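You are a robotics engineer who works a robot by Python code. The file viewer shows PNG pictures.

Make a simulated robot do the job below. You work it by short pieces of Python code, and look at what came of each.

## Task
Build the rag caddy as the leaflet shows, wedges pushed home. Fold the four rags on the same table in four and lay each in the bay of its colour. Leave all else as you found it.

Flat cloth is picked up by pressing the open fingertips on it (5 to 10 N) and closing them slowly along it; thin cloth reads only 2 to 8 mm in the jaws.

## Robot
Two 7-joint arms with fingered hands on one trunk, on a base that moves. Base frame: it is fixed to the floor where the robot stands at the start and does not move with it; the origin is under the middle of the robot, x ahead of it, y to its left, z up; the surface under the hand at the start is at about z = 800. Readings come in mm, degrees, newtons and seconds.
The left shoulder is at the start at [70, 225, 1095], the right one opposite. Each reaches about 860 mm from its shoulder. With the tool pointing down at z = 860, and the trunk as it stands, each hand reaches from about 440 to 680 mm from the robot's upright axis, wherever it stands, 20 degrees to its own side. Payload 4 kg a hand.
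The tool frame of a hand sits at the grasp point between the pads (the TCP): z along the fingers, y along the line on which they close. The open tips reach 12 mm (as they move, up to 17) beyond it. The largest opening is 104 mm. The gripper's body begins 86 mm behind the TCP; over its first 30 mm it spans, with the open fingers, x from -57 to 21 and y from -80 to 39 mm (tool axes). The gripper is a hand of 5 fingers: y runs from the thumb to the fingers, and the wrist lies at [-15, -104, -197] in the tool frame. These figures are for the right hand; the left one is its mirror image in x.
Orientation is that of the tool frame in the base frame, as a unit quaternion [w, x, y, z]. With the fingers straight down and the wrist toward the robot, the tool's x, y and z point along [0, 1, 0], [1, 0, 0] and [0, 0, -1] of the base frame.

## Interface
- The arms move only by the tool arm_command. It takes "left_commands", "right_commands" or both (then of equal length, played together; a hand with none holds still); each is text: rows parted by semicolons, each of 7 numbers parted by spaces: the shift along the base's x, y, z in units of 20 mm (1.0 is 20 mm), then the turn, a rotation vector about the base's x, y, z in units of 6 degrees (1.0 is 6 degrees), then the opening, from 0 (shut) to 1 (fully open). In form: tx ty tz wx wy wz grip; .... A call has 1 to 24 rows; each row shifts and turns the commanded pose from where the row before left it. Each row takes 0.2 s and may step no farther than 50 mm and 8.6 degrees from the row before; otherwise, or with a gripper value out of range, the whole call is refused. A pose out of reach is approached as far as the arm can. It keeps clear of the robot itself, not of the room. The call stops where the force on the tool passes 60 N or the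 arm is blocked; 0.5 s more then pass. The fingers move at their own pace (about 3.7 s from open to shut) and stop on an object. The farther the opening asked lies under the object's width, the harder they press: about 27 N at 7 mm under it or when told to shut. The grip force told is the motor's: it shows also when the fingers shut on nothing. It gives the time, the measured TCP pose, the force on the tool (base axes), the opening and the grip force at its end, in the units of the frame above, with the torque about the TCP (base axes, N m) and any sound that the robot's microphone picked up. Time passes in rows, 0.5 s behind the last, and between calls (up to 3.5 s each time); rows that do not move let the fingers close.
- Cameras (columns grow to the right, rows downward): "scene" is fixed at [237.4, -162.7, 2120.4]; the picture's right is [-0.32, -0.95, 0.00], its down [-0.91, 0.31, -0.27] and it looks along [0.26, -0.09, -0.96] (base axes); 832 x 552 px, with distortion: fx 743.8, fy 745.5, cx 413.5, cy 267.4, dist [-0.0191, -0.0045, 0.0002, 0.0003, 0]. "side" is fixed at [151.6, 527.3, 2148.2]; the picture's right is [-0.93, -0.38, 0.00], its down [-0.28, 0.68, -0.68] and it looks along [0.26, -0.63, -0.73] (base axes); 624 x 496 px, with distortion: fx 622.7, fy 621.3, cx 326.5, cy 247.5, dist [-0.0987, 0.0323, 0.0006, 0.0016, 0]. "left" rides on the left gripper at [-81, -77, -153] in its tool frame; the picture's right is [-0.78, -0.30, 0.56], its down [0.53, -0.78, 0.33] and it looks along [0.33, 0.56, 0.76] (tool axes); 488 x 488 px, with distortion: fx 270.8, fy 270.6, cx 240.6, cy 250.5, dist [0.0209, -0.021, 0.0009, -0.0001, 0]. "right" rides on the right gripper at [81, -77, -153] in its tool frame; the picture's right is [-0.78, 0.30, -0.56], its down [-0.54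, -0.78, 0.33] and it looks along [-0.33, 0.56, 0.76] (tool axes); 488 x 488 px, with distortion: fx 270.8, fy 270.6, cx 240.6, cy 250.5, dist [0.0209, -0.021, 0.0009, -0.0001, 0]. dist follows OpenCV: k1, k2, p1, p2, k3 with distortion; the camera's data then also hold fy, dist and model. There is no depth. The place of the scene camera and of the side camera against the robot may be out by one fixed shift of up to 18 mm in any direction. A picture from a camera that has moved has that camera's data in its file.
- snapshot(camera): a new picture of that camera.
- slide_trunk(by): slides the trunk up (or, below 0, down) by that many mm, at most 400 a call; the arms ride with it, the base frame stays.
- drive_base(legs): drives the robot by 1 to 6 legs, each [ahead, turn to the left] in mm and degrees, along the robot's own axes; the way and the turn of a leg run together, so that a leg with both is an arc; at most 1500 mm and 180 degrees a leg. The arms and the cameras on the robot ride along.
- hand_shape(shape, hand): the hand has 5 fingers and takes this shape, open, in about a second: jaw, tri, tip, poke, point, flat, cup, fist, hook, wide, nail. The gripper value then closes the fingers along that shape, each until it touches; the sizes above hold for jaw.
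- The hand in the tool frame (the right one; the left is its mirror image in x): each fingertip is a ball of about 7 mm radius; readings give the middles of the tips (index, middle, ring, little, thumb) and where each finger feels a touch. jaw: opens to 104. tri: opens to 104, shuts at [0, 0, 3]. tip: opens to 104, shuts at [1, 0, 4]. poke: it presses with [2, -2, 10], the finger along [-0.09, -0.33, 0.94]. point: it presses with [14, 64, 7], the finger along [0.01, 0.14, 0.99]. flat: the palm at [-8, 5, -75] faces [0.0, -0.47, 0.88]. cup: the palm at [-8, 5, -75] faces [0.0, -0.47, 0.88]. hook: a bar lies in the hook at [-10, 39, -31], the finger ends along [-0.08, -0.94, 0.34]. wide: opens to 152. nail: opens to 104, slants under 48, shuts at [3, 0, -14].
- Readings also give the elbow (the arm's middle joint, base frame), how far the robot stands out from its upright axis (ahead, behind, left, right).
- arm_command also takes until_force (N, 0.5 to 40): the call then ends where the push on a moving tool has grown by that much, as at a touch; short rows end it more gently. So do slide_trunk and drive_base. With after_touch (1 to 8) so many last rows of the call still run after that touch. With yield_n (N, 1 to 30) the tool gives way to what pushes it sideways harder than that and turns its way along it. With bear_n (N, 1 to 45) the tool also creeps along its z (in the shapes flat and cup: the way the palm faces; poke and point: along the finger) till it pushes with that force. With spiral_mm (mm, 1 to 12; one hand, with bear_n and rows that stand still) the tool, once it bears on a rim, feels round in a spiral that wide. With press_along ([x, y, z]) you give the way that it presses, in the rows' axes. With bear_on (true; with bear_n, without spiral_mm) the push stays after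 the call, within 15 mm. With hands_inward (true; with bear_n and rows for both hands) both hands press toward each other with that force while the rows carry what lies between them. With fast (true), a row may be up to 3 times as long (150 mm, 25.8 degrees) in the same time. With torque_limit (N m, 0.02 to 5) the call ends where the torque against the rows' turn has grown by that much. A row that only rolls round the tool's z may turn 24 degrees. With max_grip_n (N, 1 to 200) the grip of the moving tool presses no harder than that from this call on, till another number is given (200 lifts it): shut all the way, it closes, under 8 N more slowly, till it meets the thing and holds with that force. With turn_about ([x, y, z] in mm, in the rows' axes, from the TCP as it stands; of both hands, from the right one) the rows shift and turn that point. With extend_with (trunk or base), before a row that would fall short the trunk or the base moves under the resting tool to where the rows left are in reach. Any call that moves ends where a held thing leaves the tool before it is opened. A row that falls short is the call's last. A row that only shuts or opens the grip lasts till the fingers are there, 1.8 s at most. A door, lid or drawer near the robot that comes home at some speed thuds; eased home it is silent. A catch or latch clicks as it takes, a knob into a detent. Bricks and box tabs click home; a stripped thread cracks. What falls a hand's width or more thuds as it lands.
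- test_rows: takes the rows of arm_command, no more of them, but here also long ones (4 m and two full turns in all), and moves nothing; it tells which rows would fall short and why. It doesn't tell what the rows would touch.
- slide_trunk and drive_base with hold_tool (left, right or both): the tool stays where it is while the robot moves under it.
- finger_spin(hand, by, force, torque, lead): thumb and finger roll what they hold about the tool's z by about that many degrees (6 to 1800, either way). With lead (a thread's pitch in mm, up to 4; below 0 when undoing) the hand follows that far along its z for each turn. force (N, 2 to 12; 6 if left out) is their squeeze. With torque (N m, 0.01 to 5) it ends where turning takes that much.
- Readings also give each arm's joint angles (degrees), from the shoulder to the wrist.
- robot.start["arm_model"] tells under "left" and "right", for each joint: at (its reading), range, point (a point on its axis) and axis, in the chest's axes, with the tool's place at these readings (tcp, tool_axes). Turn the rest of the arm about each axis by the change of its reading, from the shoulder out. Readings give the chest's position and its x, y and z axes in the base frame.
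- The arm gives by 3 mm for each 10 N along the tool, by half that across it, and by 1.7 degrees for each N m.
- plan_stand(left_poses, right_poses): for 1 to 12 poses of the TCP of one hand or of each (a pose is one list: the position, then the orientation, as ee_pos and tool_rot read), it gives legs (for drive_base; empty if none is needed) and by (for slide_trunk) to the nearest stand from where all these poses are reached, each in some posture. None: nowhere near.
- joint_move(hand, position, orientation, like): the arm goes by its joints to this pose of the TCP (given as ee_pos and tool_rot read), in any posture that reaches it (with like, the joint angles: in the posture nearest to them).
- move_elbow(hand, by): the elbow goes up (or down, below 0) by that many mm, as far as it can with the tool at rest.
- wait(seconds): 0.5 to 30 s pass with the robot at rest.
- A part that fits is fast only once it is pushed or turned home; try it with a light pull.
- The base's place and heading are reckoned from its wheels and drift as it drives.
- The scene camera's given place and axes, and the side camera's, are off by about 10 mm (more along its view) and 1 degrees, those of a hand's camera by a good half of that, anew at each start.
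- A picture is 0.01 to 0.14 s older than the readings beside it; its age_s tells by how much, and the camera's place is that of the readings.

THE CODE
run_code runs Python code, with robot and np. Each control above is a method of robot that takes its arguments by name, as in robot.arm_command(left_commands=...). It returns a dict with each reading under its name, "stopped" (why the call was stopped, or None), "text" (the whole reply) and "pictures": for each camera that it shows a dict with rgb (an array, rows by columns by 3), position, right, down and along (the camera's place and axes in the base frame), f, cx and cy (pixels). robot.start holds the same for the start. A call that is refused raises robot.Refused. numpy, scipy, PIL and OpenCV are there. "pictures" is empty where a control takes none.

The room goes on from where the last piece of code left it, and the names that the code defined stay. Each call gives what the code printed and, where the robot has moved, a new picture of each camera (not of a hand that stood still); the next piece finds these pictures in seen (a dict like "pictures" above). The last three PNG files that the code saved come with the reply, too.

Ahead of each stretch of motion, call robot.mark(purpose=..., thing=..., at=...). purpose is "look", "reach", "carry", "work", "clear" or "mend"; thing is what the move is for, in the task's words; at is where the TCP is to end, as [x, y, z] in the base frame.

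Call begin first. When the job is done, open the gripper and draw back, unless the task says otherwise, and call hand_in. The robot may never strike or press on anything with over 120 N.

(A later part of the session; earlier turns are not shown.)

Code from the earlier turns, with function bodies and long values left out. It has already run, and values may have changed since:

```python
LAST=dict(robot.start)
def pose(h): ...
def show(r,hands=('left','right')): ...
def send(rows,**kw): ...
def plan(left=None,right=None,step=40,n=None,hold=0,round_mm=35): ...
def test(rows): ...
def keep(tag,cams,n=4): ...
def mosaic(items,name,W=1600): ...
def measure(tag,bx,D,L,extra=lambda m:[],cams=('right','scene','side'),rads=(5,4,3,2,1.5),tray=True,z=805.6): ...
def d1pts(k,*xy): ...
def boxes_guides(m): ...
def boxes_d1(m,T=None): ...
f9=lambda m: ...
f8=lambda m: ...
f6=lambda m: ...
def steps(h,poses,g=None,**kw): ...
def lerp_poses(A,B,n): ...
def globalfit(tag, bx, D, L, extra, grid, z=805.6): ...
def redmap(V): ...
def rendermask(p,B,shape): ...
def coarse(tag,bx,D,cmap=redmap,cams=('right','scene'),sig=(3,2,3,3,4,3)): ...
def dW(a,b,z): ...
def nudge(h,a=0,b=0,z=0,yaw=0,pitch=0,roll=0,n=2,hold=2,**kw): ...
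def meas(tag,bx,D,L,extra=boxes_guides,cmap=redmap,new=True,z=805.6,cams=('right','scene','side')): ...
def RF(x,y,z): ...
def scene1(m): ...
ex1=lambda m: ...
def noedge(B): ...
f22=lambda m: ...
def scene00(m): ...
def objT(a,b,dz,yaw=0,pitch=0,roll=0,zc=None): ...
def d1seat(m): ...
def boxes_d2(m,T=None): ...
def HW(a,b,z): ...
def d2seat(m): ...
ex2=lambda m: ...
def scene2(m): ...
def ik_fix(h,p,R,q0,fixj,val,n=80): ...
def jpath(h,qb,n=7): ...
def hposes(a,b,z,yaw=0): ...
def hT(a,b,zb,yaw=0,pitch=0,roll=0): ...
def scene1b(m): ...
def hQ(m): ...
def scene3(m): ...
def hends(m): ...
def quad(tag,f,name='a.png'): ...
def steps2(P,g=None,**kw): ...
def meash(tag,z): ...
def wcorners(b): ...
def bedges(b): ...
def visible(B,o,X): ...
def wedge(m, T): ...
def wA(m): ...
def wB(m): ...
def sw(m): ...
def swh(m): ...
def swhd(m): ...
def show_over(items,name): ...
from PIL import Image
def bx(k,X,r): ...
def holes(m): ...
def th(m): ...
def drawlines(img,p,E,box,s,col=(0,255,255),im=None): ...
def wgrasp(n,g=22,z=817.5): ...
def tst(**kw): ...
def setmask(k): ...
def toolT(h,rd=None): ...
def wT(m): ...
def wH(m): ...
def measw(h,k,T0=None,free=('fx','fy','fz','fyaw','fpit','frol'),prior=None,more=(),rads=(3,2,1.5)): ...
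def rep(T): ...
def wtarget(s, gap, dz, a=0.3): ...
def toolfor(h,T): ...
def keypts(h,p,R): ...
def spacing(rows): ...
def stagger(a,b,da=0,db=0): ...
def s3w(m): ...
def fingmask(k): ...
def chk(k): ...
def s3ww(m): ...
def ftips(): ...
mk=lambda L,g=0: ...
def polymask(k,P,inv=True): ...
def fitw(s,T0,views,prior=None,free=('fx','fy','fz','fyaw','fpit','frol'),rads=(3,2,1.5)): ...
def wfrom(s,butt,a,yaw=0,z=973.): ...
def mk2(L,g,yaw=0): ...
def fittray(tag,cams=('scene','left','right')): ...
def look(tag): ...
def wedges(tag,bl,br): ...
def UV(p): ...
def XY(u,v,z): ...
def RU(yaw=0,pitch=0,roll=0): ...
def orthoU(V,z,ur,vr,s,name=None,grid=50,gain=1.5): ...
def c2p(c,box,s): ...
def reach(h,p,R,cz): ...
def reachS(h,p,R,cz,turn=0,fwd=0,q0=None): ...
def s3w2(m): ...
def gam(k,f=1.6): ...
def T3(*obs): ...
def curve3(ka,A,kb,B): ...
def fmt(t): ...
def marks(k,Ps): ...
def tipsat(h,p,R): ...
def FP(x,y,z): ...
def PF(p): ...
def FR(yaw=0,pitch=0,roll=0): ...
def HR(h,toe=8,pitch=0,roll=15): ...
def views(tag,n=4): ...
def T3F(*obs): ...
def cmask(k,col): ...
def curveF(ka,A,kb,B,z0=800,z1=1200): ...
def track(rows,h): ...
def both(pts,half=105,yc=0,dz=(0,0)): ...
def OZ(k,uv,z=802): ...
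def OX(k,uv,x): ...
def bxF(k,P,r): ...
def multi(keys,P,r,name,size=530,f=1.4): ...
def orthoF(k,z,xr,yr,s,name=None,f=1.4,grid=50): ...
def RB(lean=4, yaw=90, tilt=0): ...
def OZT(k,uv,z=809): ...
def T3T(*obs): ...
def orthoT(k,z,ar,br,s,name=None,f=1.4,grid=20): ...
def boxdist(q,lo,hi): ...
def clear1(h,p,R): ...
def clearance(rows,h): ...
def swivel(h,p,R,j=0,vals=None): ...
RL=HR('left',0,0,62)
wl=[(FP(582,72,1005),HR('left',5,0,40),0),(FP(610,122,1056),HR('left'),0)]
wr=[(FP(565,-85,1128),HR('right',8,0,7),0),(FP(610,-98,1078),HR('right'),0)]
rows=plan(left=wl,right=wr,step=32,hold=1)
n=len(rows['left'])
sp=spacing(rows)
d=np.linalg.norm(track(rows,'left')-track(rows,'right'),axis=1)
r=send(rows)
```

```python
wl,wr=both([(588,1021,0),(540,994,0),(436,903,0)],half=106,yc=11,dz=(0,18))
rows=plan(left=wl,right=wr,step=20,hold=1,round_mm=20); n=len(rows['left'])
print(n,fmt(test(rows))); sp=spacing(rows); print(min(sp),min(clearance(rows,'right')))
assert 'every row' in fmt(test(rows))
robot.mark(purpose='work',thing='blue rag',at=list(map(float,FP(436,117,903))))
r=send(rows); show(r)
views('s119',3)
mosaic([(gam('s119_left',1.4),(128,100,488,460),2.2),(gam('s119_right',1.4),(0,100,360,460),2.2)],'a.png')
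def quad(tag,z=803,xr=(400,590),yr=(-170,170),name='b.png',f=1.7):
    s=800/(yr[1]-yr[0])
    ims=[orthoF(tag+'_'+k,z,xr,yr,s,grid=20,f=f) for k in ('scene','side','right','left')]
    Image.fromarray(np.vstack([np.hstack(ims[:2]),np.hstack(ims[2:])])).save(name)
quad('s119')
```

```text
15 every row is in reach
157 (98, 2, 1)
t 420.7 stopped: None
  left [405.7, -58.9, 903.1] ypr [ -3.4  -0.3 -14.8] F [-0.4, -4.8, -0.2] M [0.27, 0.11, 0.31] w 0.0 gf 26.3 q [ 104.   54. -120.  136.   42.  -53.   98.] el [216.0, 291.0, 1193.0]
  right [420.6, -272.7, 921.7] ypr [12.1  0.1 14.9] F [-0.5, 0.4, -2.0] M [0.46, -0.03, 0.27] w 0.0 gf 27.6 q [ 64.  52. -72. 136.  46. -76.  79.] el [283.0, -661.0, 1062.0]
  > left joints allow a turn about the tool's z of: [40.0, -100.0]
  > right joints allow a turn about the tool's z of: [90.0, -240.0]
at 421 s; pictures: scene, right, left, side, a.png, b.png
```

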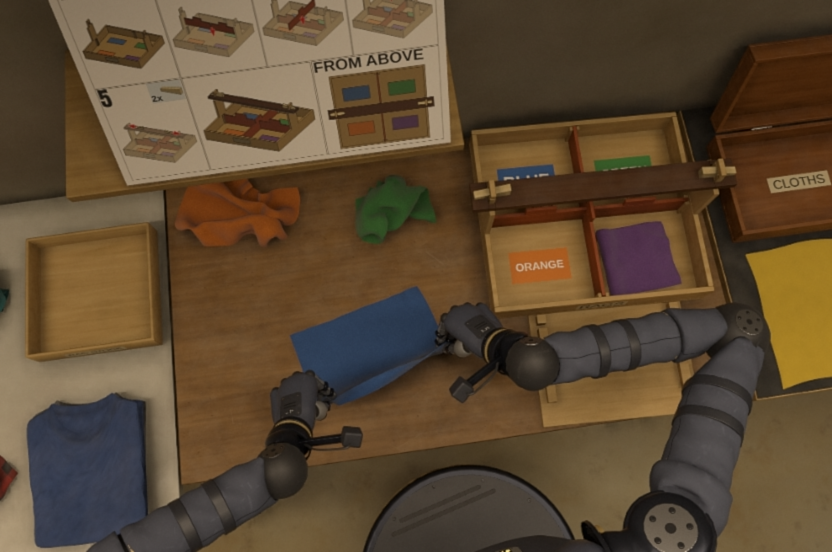

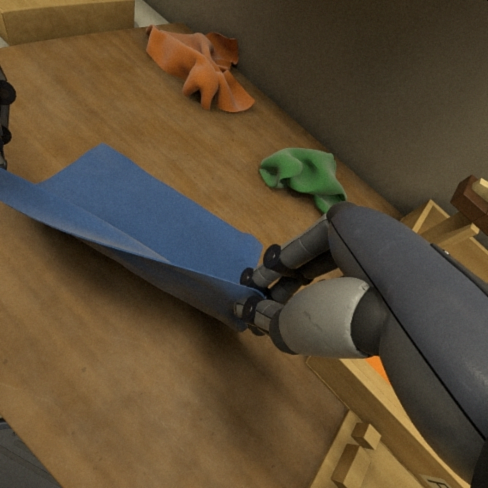

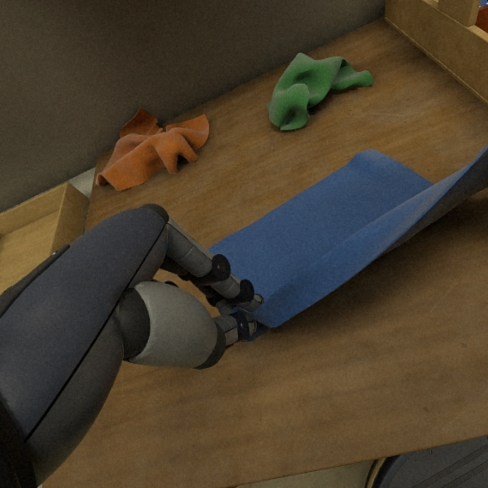

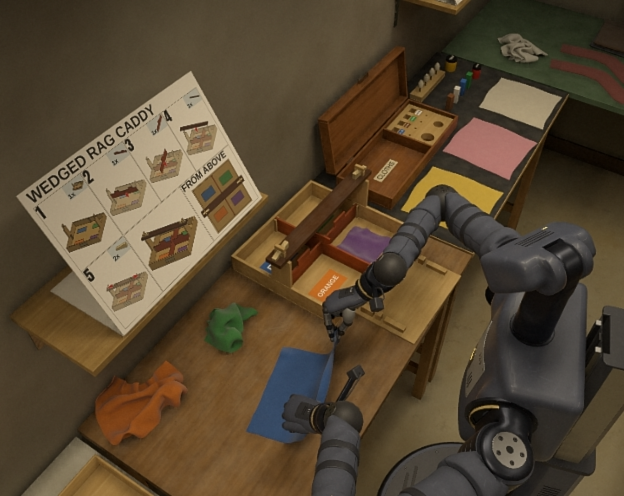

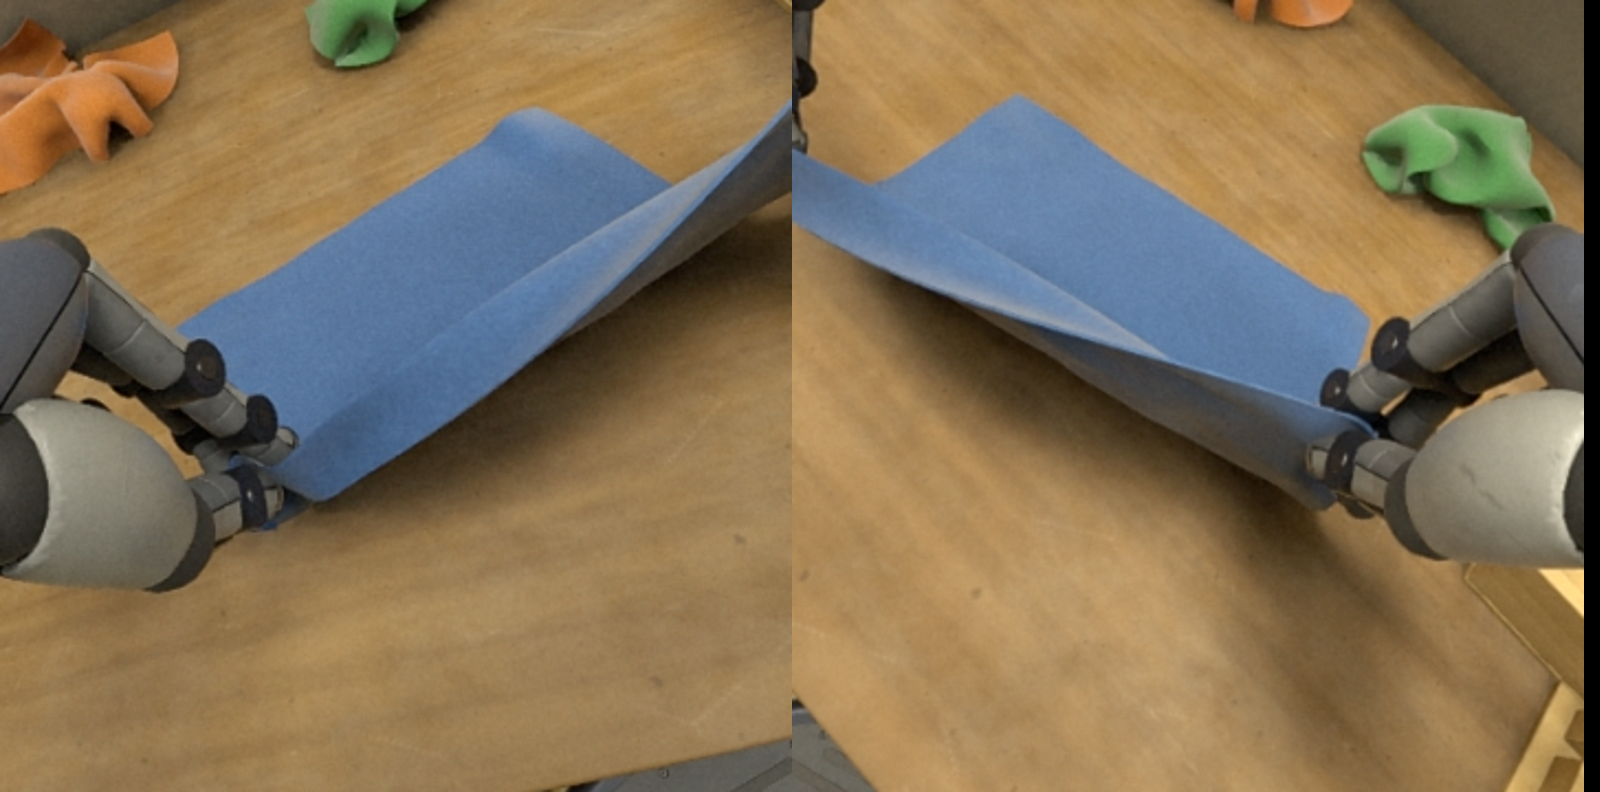

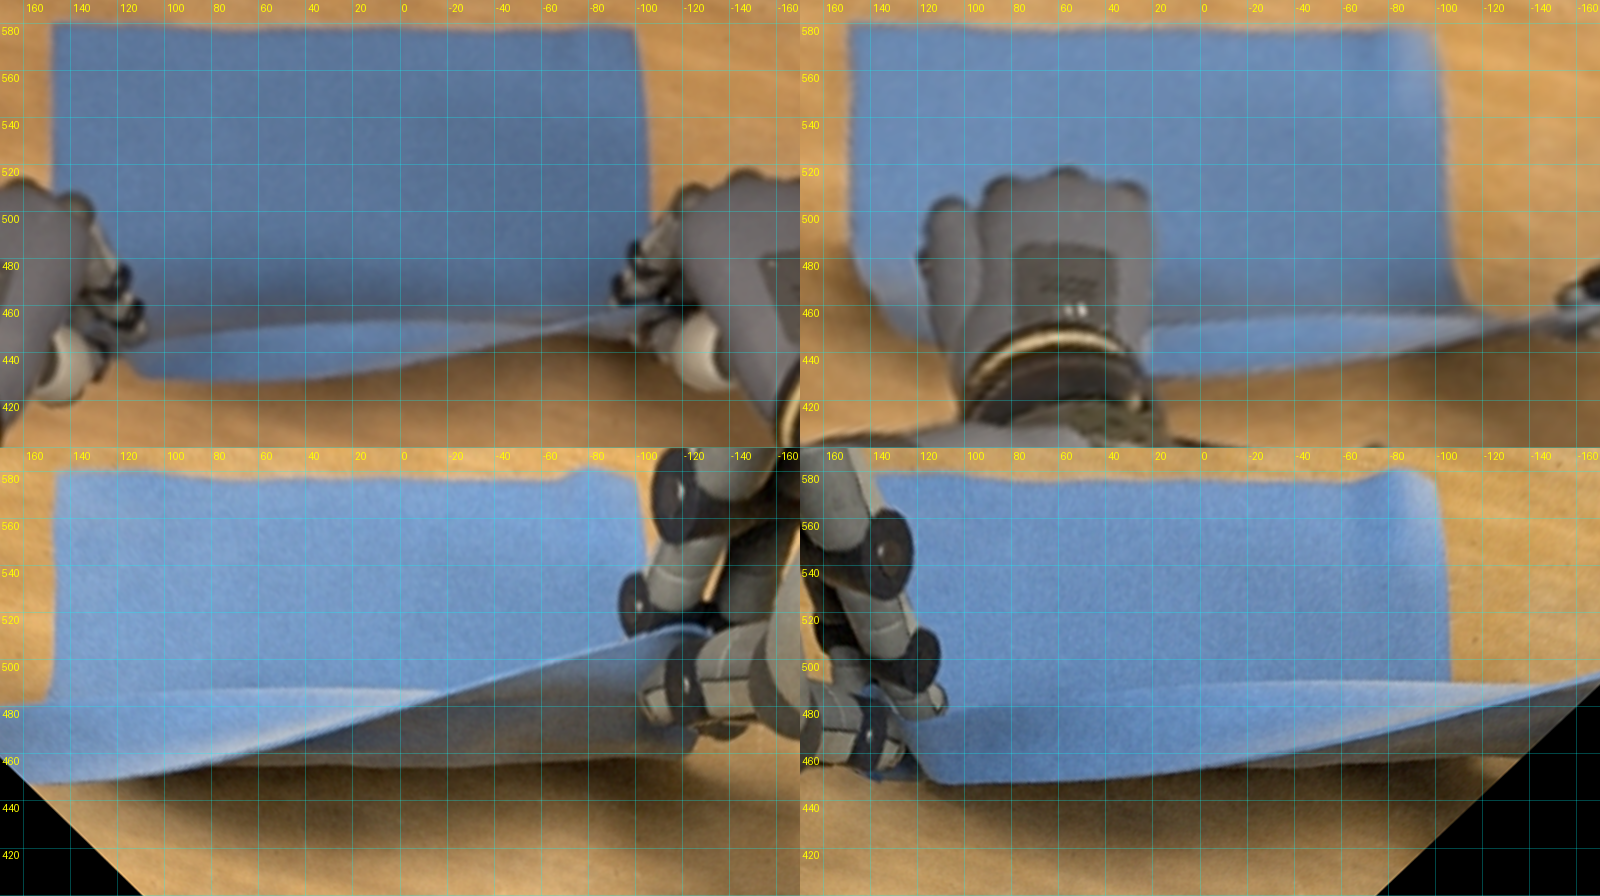

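```python
wl=[(FP(468,117,896),HR('left',8,6,15),0),(FP(510,117,863),HR('left',8,15,15),0),(FP(539,117,821),HR('left',8,25,15),0)]
wr=[(FP(474,-93,909),HR('right',8,6,15),0),(FP(521,-93,869),HR('right',8,15,15),0),(FP(553,-93,821),HR('right',8,25,15),0)]
rows=plan(left=wl,right=wr,step=20,hold=1,round_mm=30); n=len(rows['left'])
print(n,fmt(test(rows))); sp=spacing(rows); print(min(sp),min(clearance(rows,'right')))
assert 'every row' in fmt(test(rows))
robot.mark(purpose='work',thing='blue rag',at=list(map(float,FP(539,117,821))))
r=send(rows); show(r)
views('s120',3)
mosaic([(gam('s120_left',1.5),(128,130,488,488),2.2),(gam('s120_right',1.5),(0,130,360,488),2.2)],'a.png')
quad('s120',806,(420,610))
```

```text
11 every row is in reach
133 (59, 8, 1)
t 423.2 stopped: None
  left [507.0, -52.7, 820.4] ypr [ -3.7  25.1 -15. ] F [-1.8, -2.2, 0.0] M [0.07, -0.11, 0.25] w 0.0 gf 27.3 q [  97.   34. -121.   91.   95.  -45.   54.] el [301.0, 211.0, 1173.0]
  right [537.9, -261.6, 821.3] ypr [12.4 24.6 14.8] F [-1.4, -1.2, -1.3] M [0.49, 0.02, -0.11] w 0.0 gf 27.0 q [ 66.  33. -75.  87.  70. -73.  50.] el [343.0, -572.0, 1040.0]
  > left joints allow a turn about the tool's z of: [110.0, -120.0]
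  > right joints allow a turn about the tool's z of: [110.0, -100.0]
at 423 s; pictures: scene, right, left, side, a.png, b.png
```

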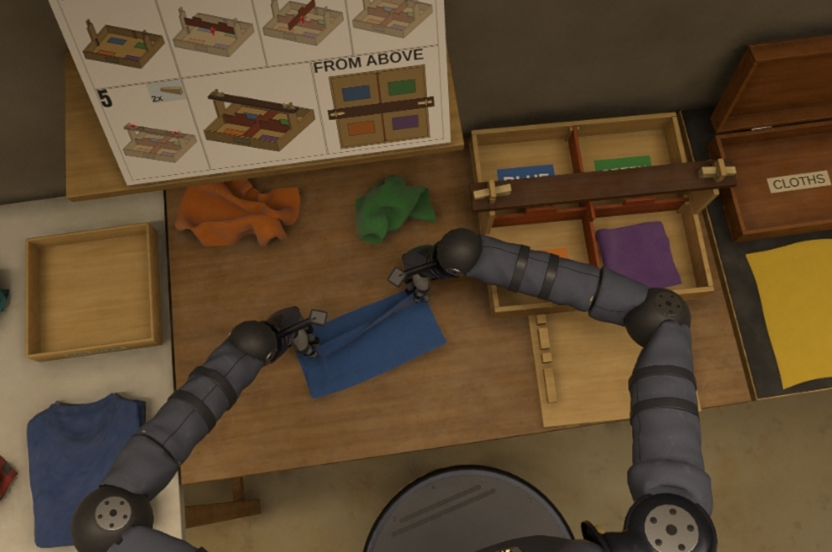

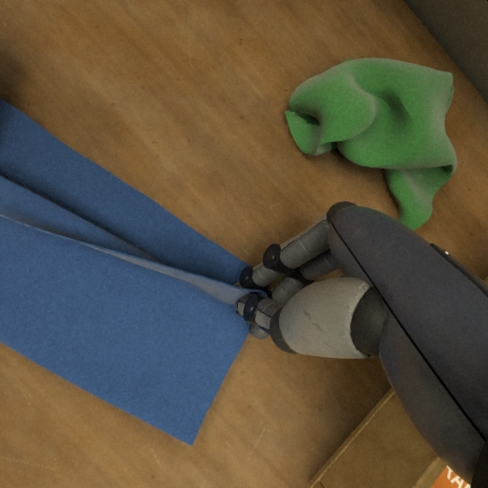

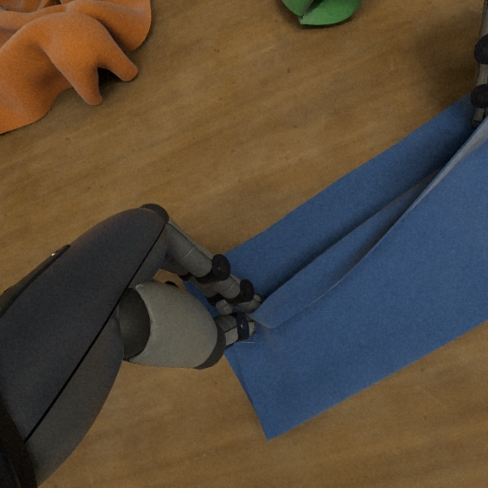

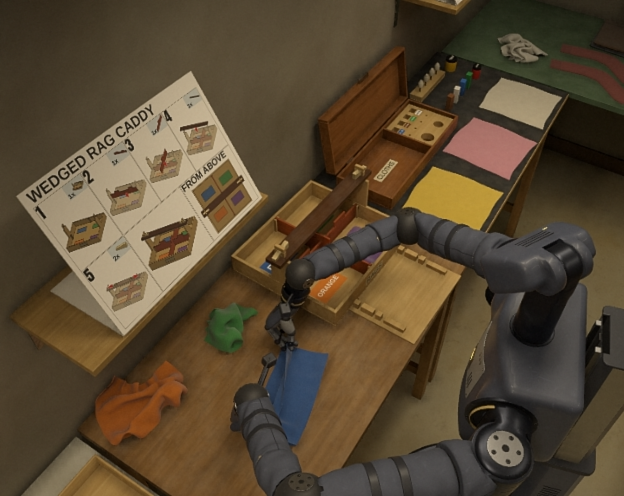

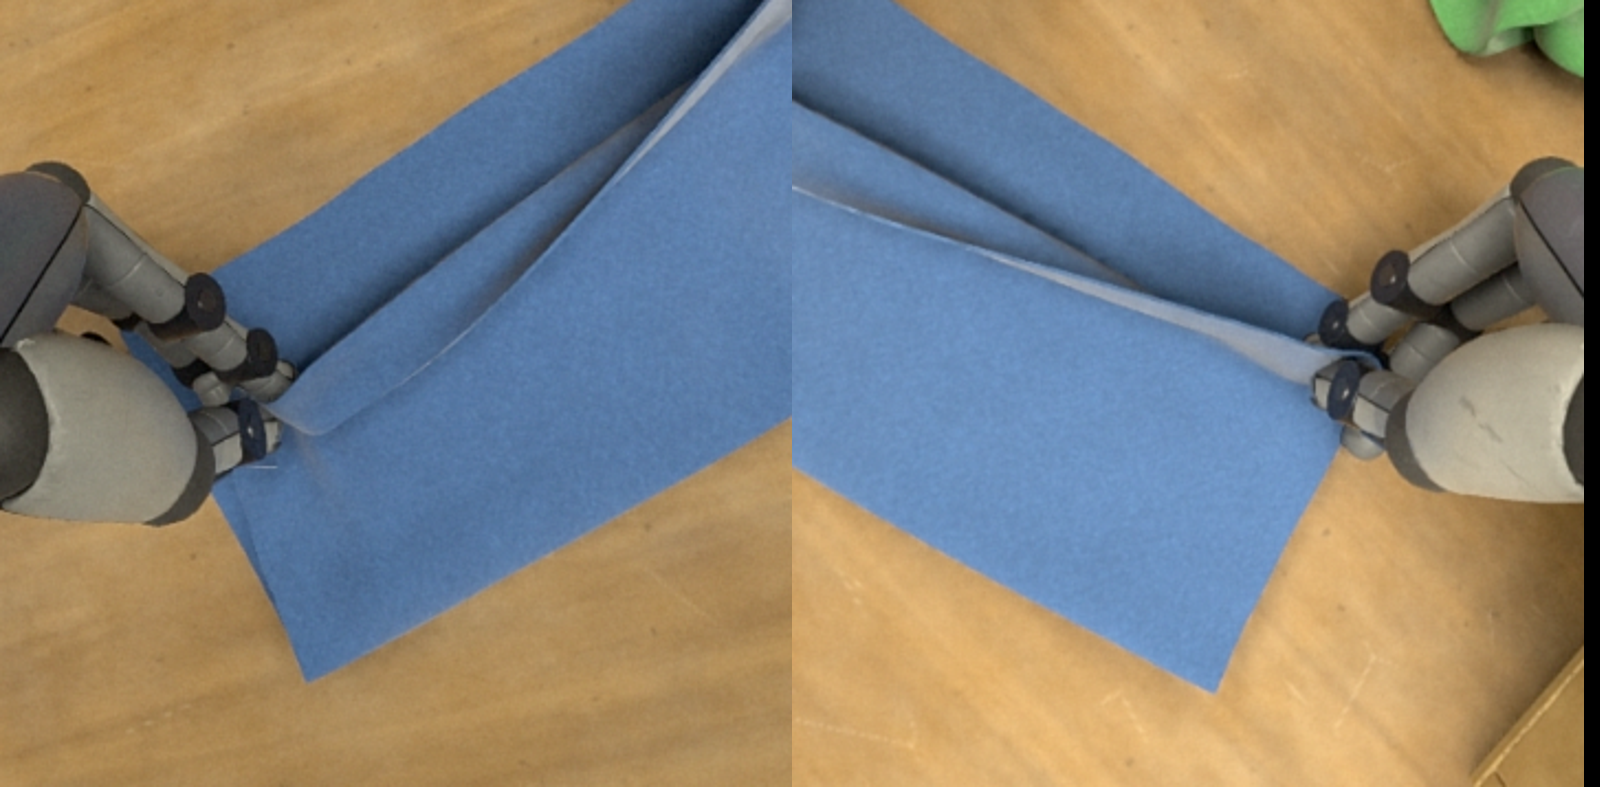

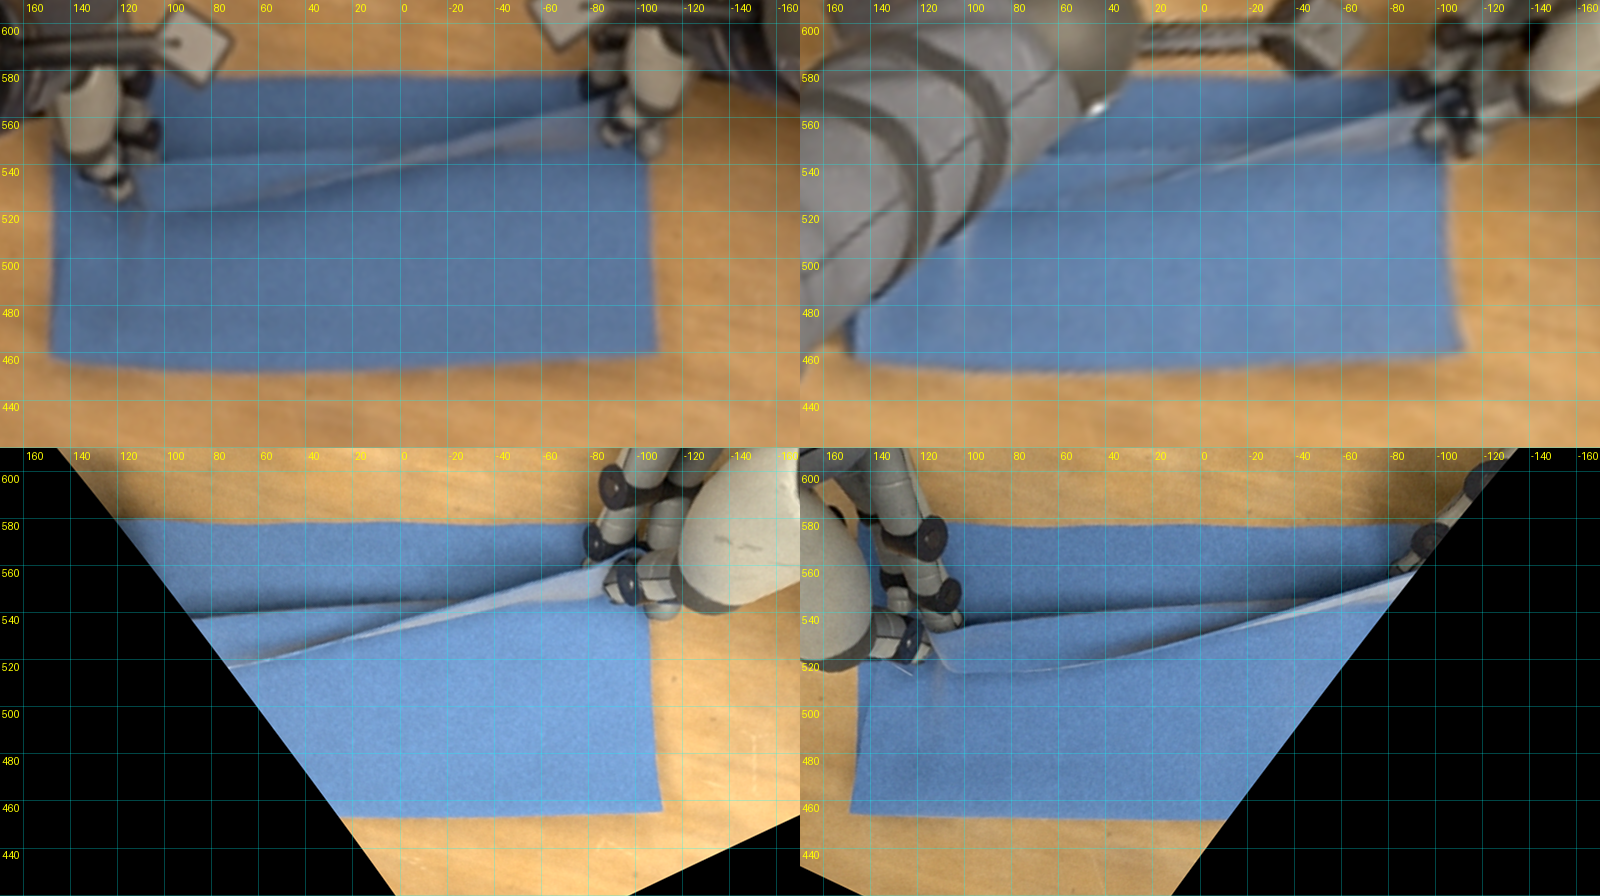

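```python
robot.mark(purpose='clear',thing='blue rag',at=list(map(float,FP(560,118,840))))
wl=[(FP(542,117,824),HR('left',8,25,15),0.26),(FP(548,117,828),HR('left',8,25,15),0.26)]
wr=[(FP(555,-93,824),HR('right',8,25,15),0.26),(FP(559,-93,829),HR('right',8,25,15),0.26)]
rows=plan(left=wl,right=wr,n=5)
for h in rows:
    for i,r_ in enumerate(rows[h]): r_[6]=0.26
r=send(rows); show(r)
keep('s121',['left','right'],2)
mosaic([(gam('s121_left',1.5),(128,130,488,488),2.2),(gam('s121_right',1.5),(0,130,360,488),2.2)],'a.png')
```

```text
t 424.5 stopped: None
  left [517.0, -51.1, 828.0] ypr [ -3.8  25.1 -15. ] F [-2.8, -1.0, -0.7] M [0.02, -0.24, -0.01] w 27.0 gf 0.0 q [  97.   34. -120.   89.   97.  -47.   52.] el [302.0, 209.0, 1174.0]
  right [543.9, -260.5, 829.2] ypr [12.1 25.  15. ] F [-0.8, -2.8, -1.3] M [0.38, -0.02, -0.07] w 29.5 gf 0.0 q [ 67.  32. -74.  85.  71. -74.  50.] el [346.0, -569.0, 1043.0]
  > left joints allow a turn about the tool's z of: [110.0, -120.0]
  > right joints allow a turn about the tool's z of: [100.0, -100.0]
at 425 s; pictures: scene, right, left, side, a.png
```

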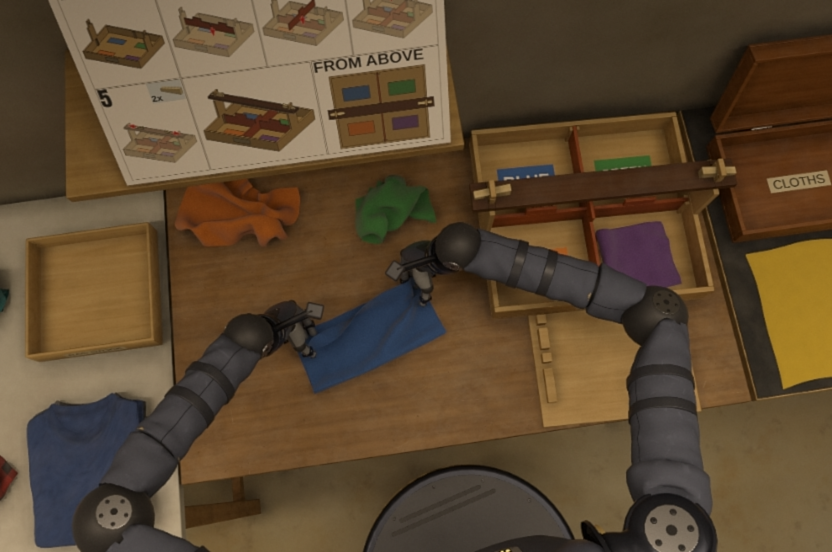

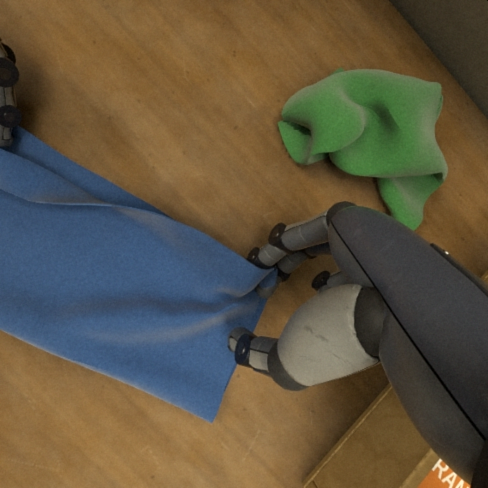

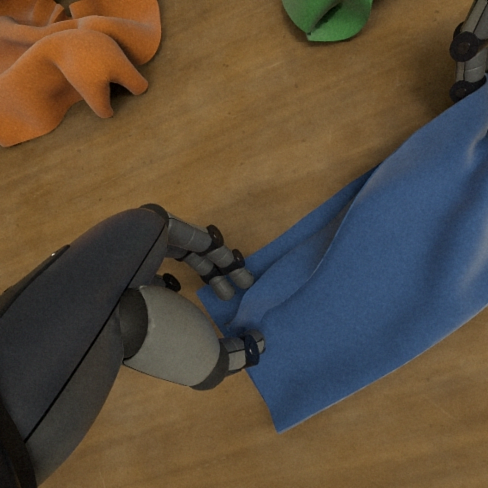

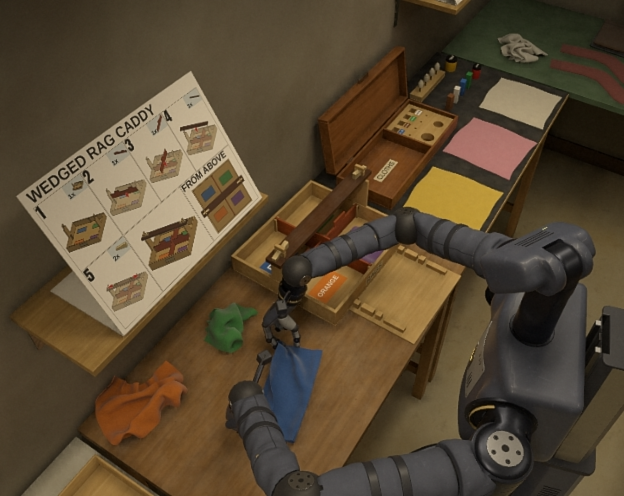

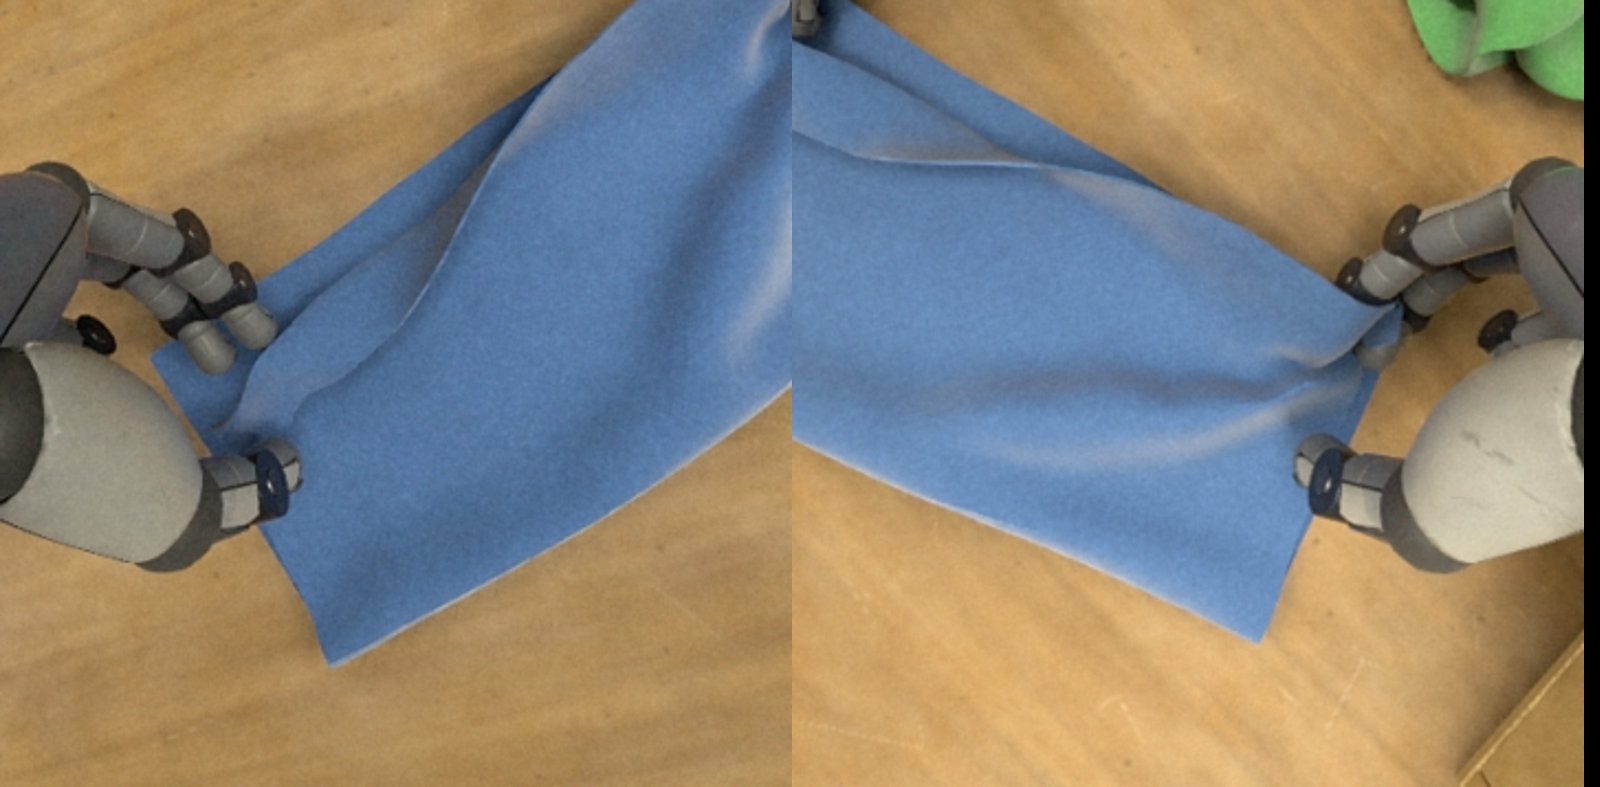

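```python
views('s121',8)
mosaic([(gam('s121_right',1.9),(220,225,320,325),8),(gam('s121_left',1.9),(190,250,320,380),6),(gam('s121_side',1.9),(265,315,325,375),9),(gam('s121_left',1.9),(418,10,488,140),4.2),(gam('s121_scene',1.9),(385,260,445,320),9)],'a.png')
quad('s121',806,(420,610))
print(LAST['right_fingertips'],[l for l in r['text'].split('\n') if 'touch' in l])
```

```text
[[9.0, 20.0, 4.1], [-9.0, 20.1, 4.5], [-24.6, -6.6, -55.2], [-36.0, -8.6, -61.6], [0.3, -22.1, 3.2]] []
at 425 s; pictures: a.png, b.png
```

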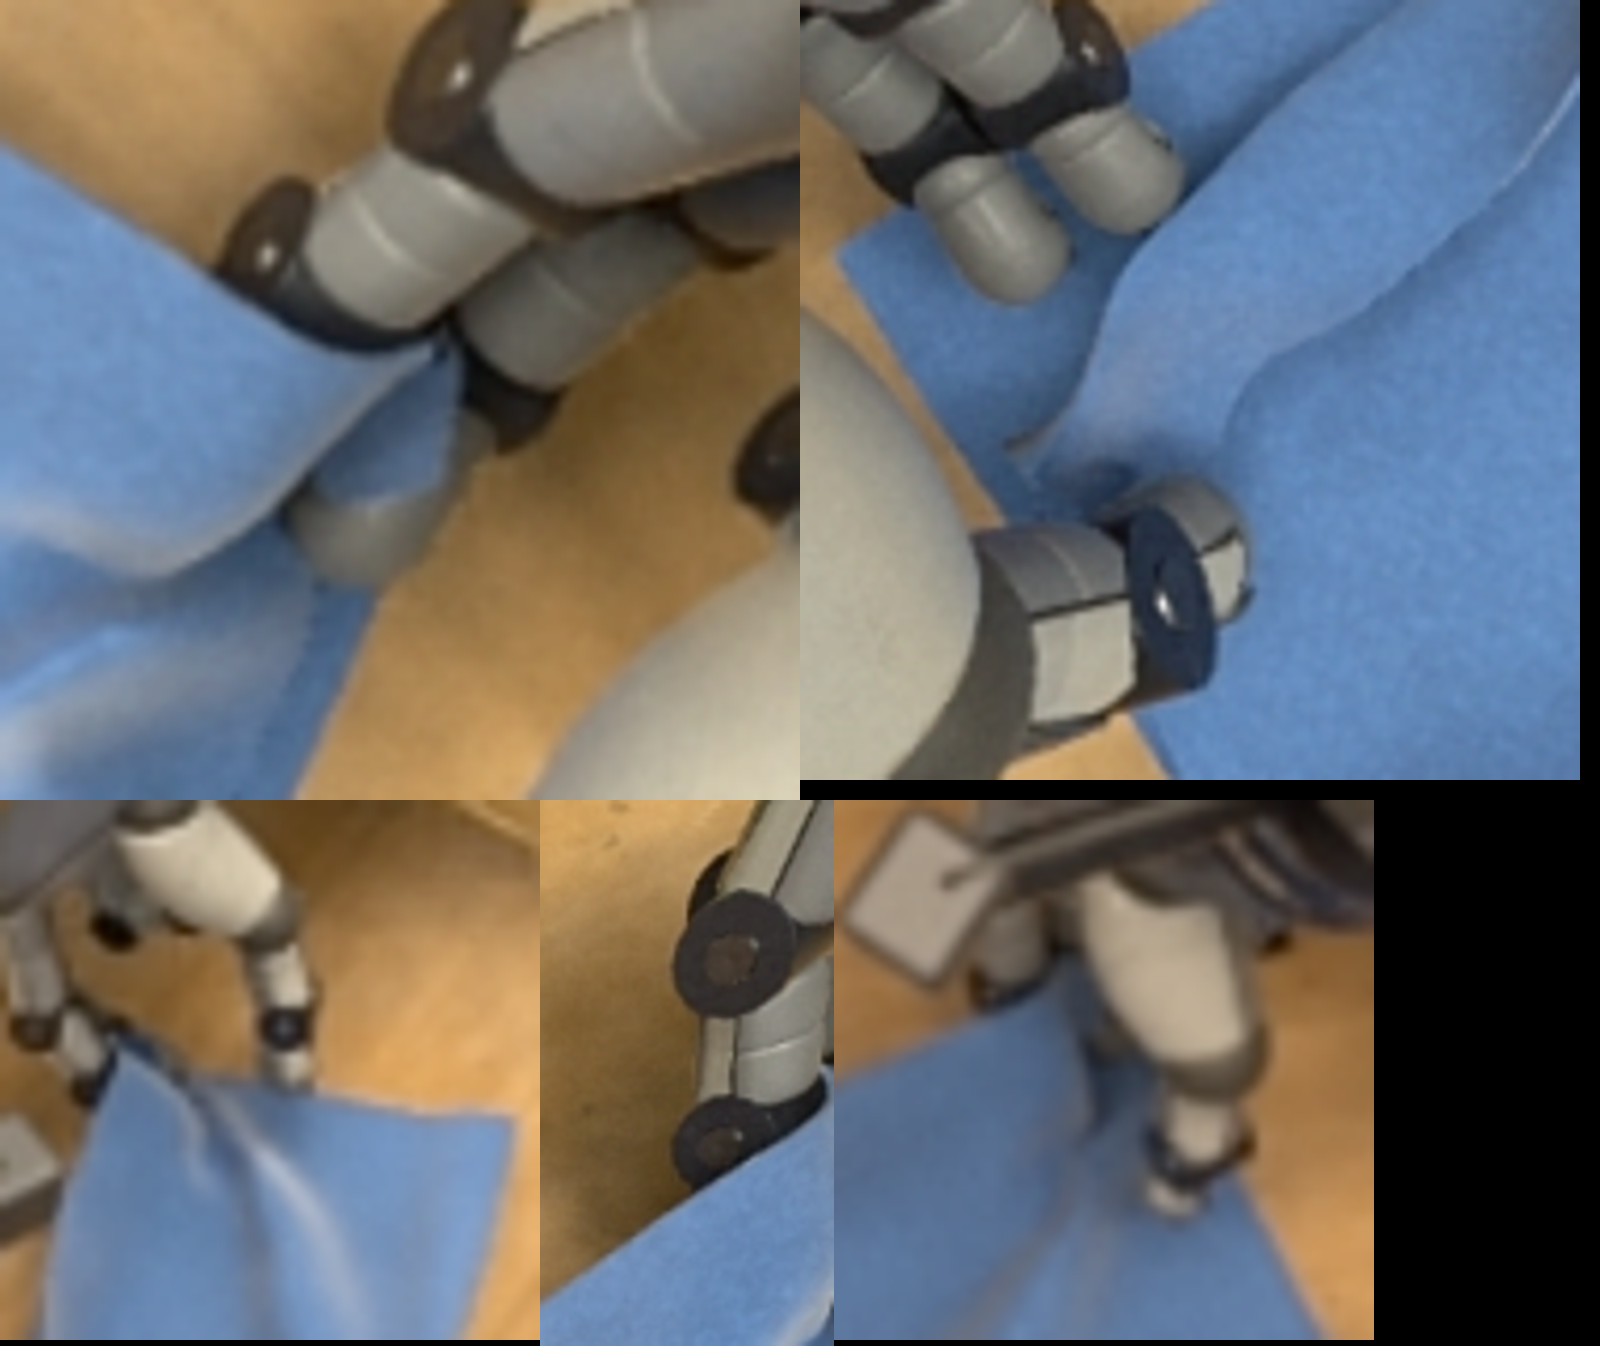

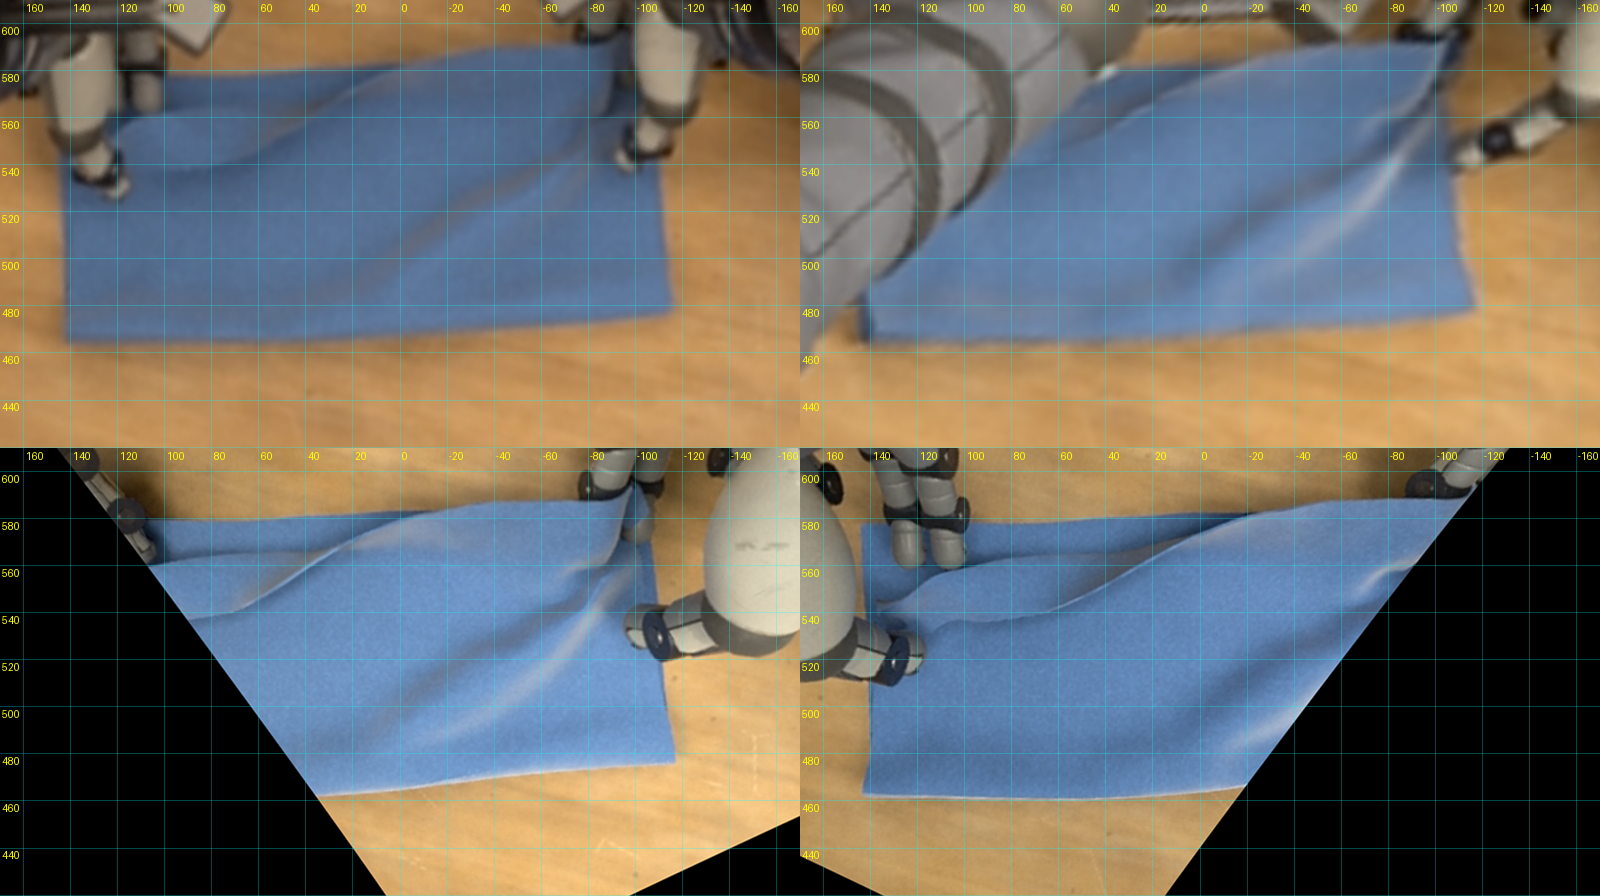

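```python
robot.mark(purpose='mend',thing='blue rag',at=list(map(float,FP(541,-92,820))))
wr=[(FP(548,-92,846),HR('right',8,10,13),0.26),(FP(531,-91,838),HR('right',8,-5,11),0.26),(FP(541,-91,821),HR('right',8,-12,10),0.26)]
wl=[(FP(544,119,834),HR('left',8,8,12),0.26),(FP(541,120,823),HR('left',8,-12,10),0.26)]
rows=plan(left=wl,right=wr,step=22,hold=1,round_mm=8); n=len(rows['left'])
print(n,fmt(test(rows)),min(spacing(rows)),min(clearance(rows,'right')))
r=send(rows); show(r)
views('s122',3)
mosaic([(gam('s122_left',1.5),(128,130,488,488),2.2),(gam('s122_right',1.5),(0,130,360,488),2.2)],'a.png')
quad('s122',806,(420,610))
for h in ('left','right'):
    p,R=pose(h);print([PF(x) for x in tipsat(h,p,R)])
```

```text
12 every row is in reach 134 (59, 4, 6)
t 427.3 stopped: None
  left [509.0, -49.8, 823.0] ypr [ -3.9 -11.9 -10.3] F [-1.4, 0.1, -0.7] M [0.04, -0.11, 0.13] w 27.0 gf 0.1 q [  85.   47. -115.  116.   16.  -48.  101.] el [253.0, 265.0, 1121.0]
  right [524.3, -259.7, 821.3] ypr [ 12.4 -11.8  10.2] F [-2.2, -3.3, -1.2] M [0.4, -0.23, 0.24] w 29.2 gf 0.0 q [ 54.  44. -78. 115.  19. -59.  76.] el [287.0, -628.0, 1008.0]
  > left joints allow a turn about the tool's z of: [350.0, -120.0]
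  > right joints allow a turn about the tool's z of: [110.0, -50.0]
[array([559.4, 106.9, 825. ]), array([562.5, 124.6, 821.9]), array([520.6, 122.1, 815.8])]
[array([558.5, -78.6, 823. ]), array([561.8, -96. , 819.5]), array([519.1, -93. , 813.8])]
at 427 s; pictures: scene, right, left, side, a.png, b.png
```

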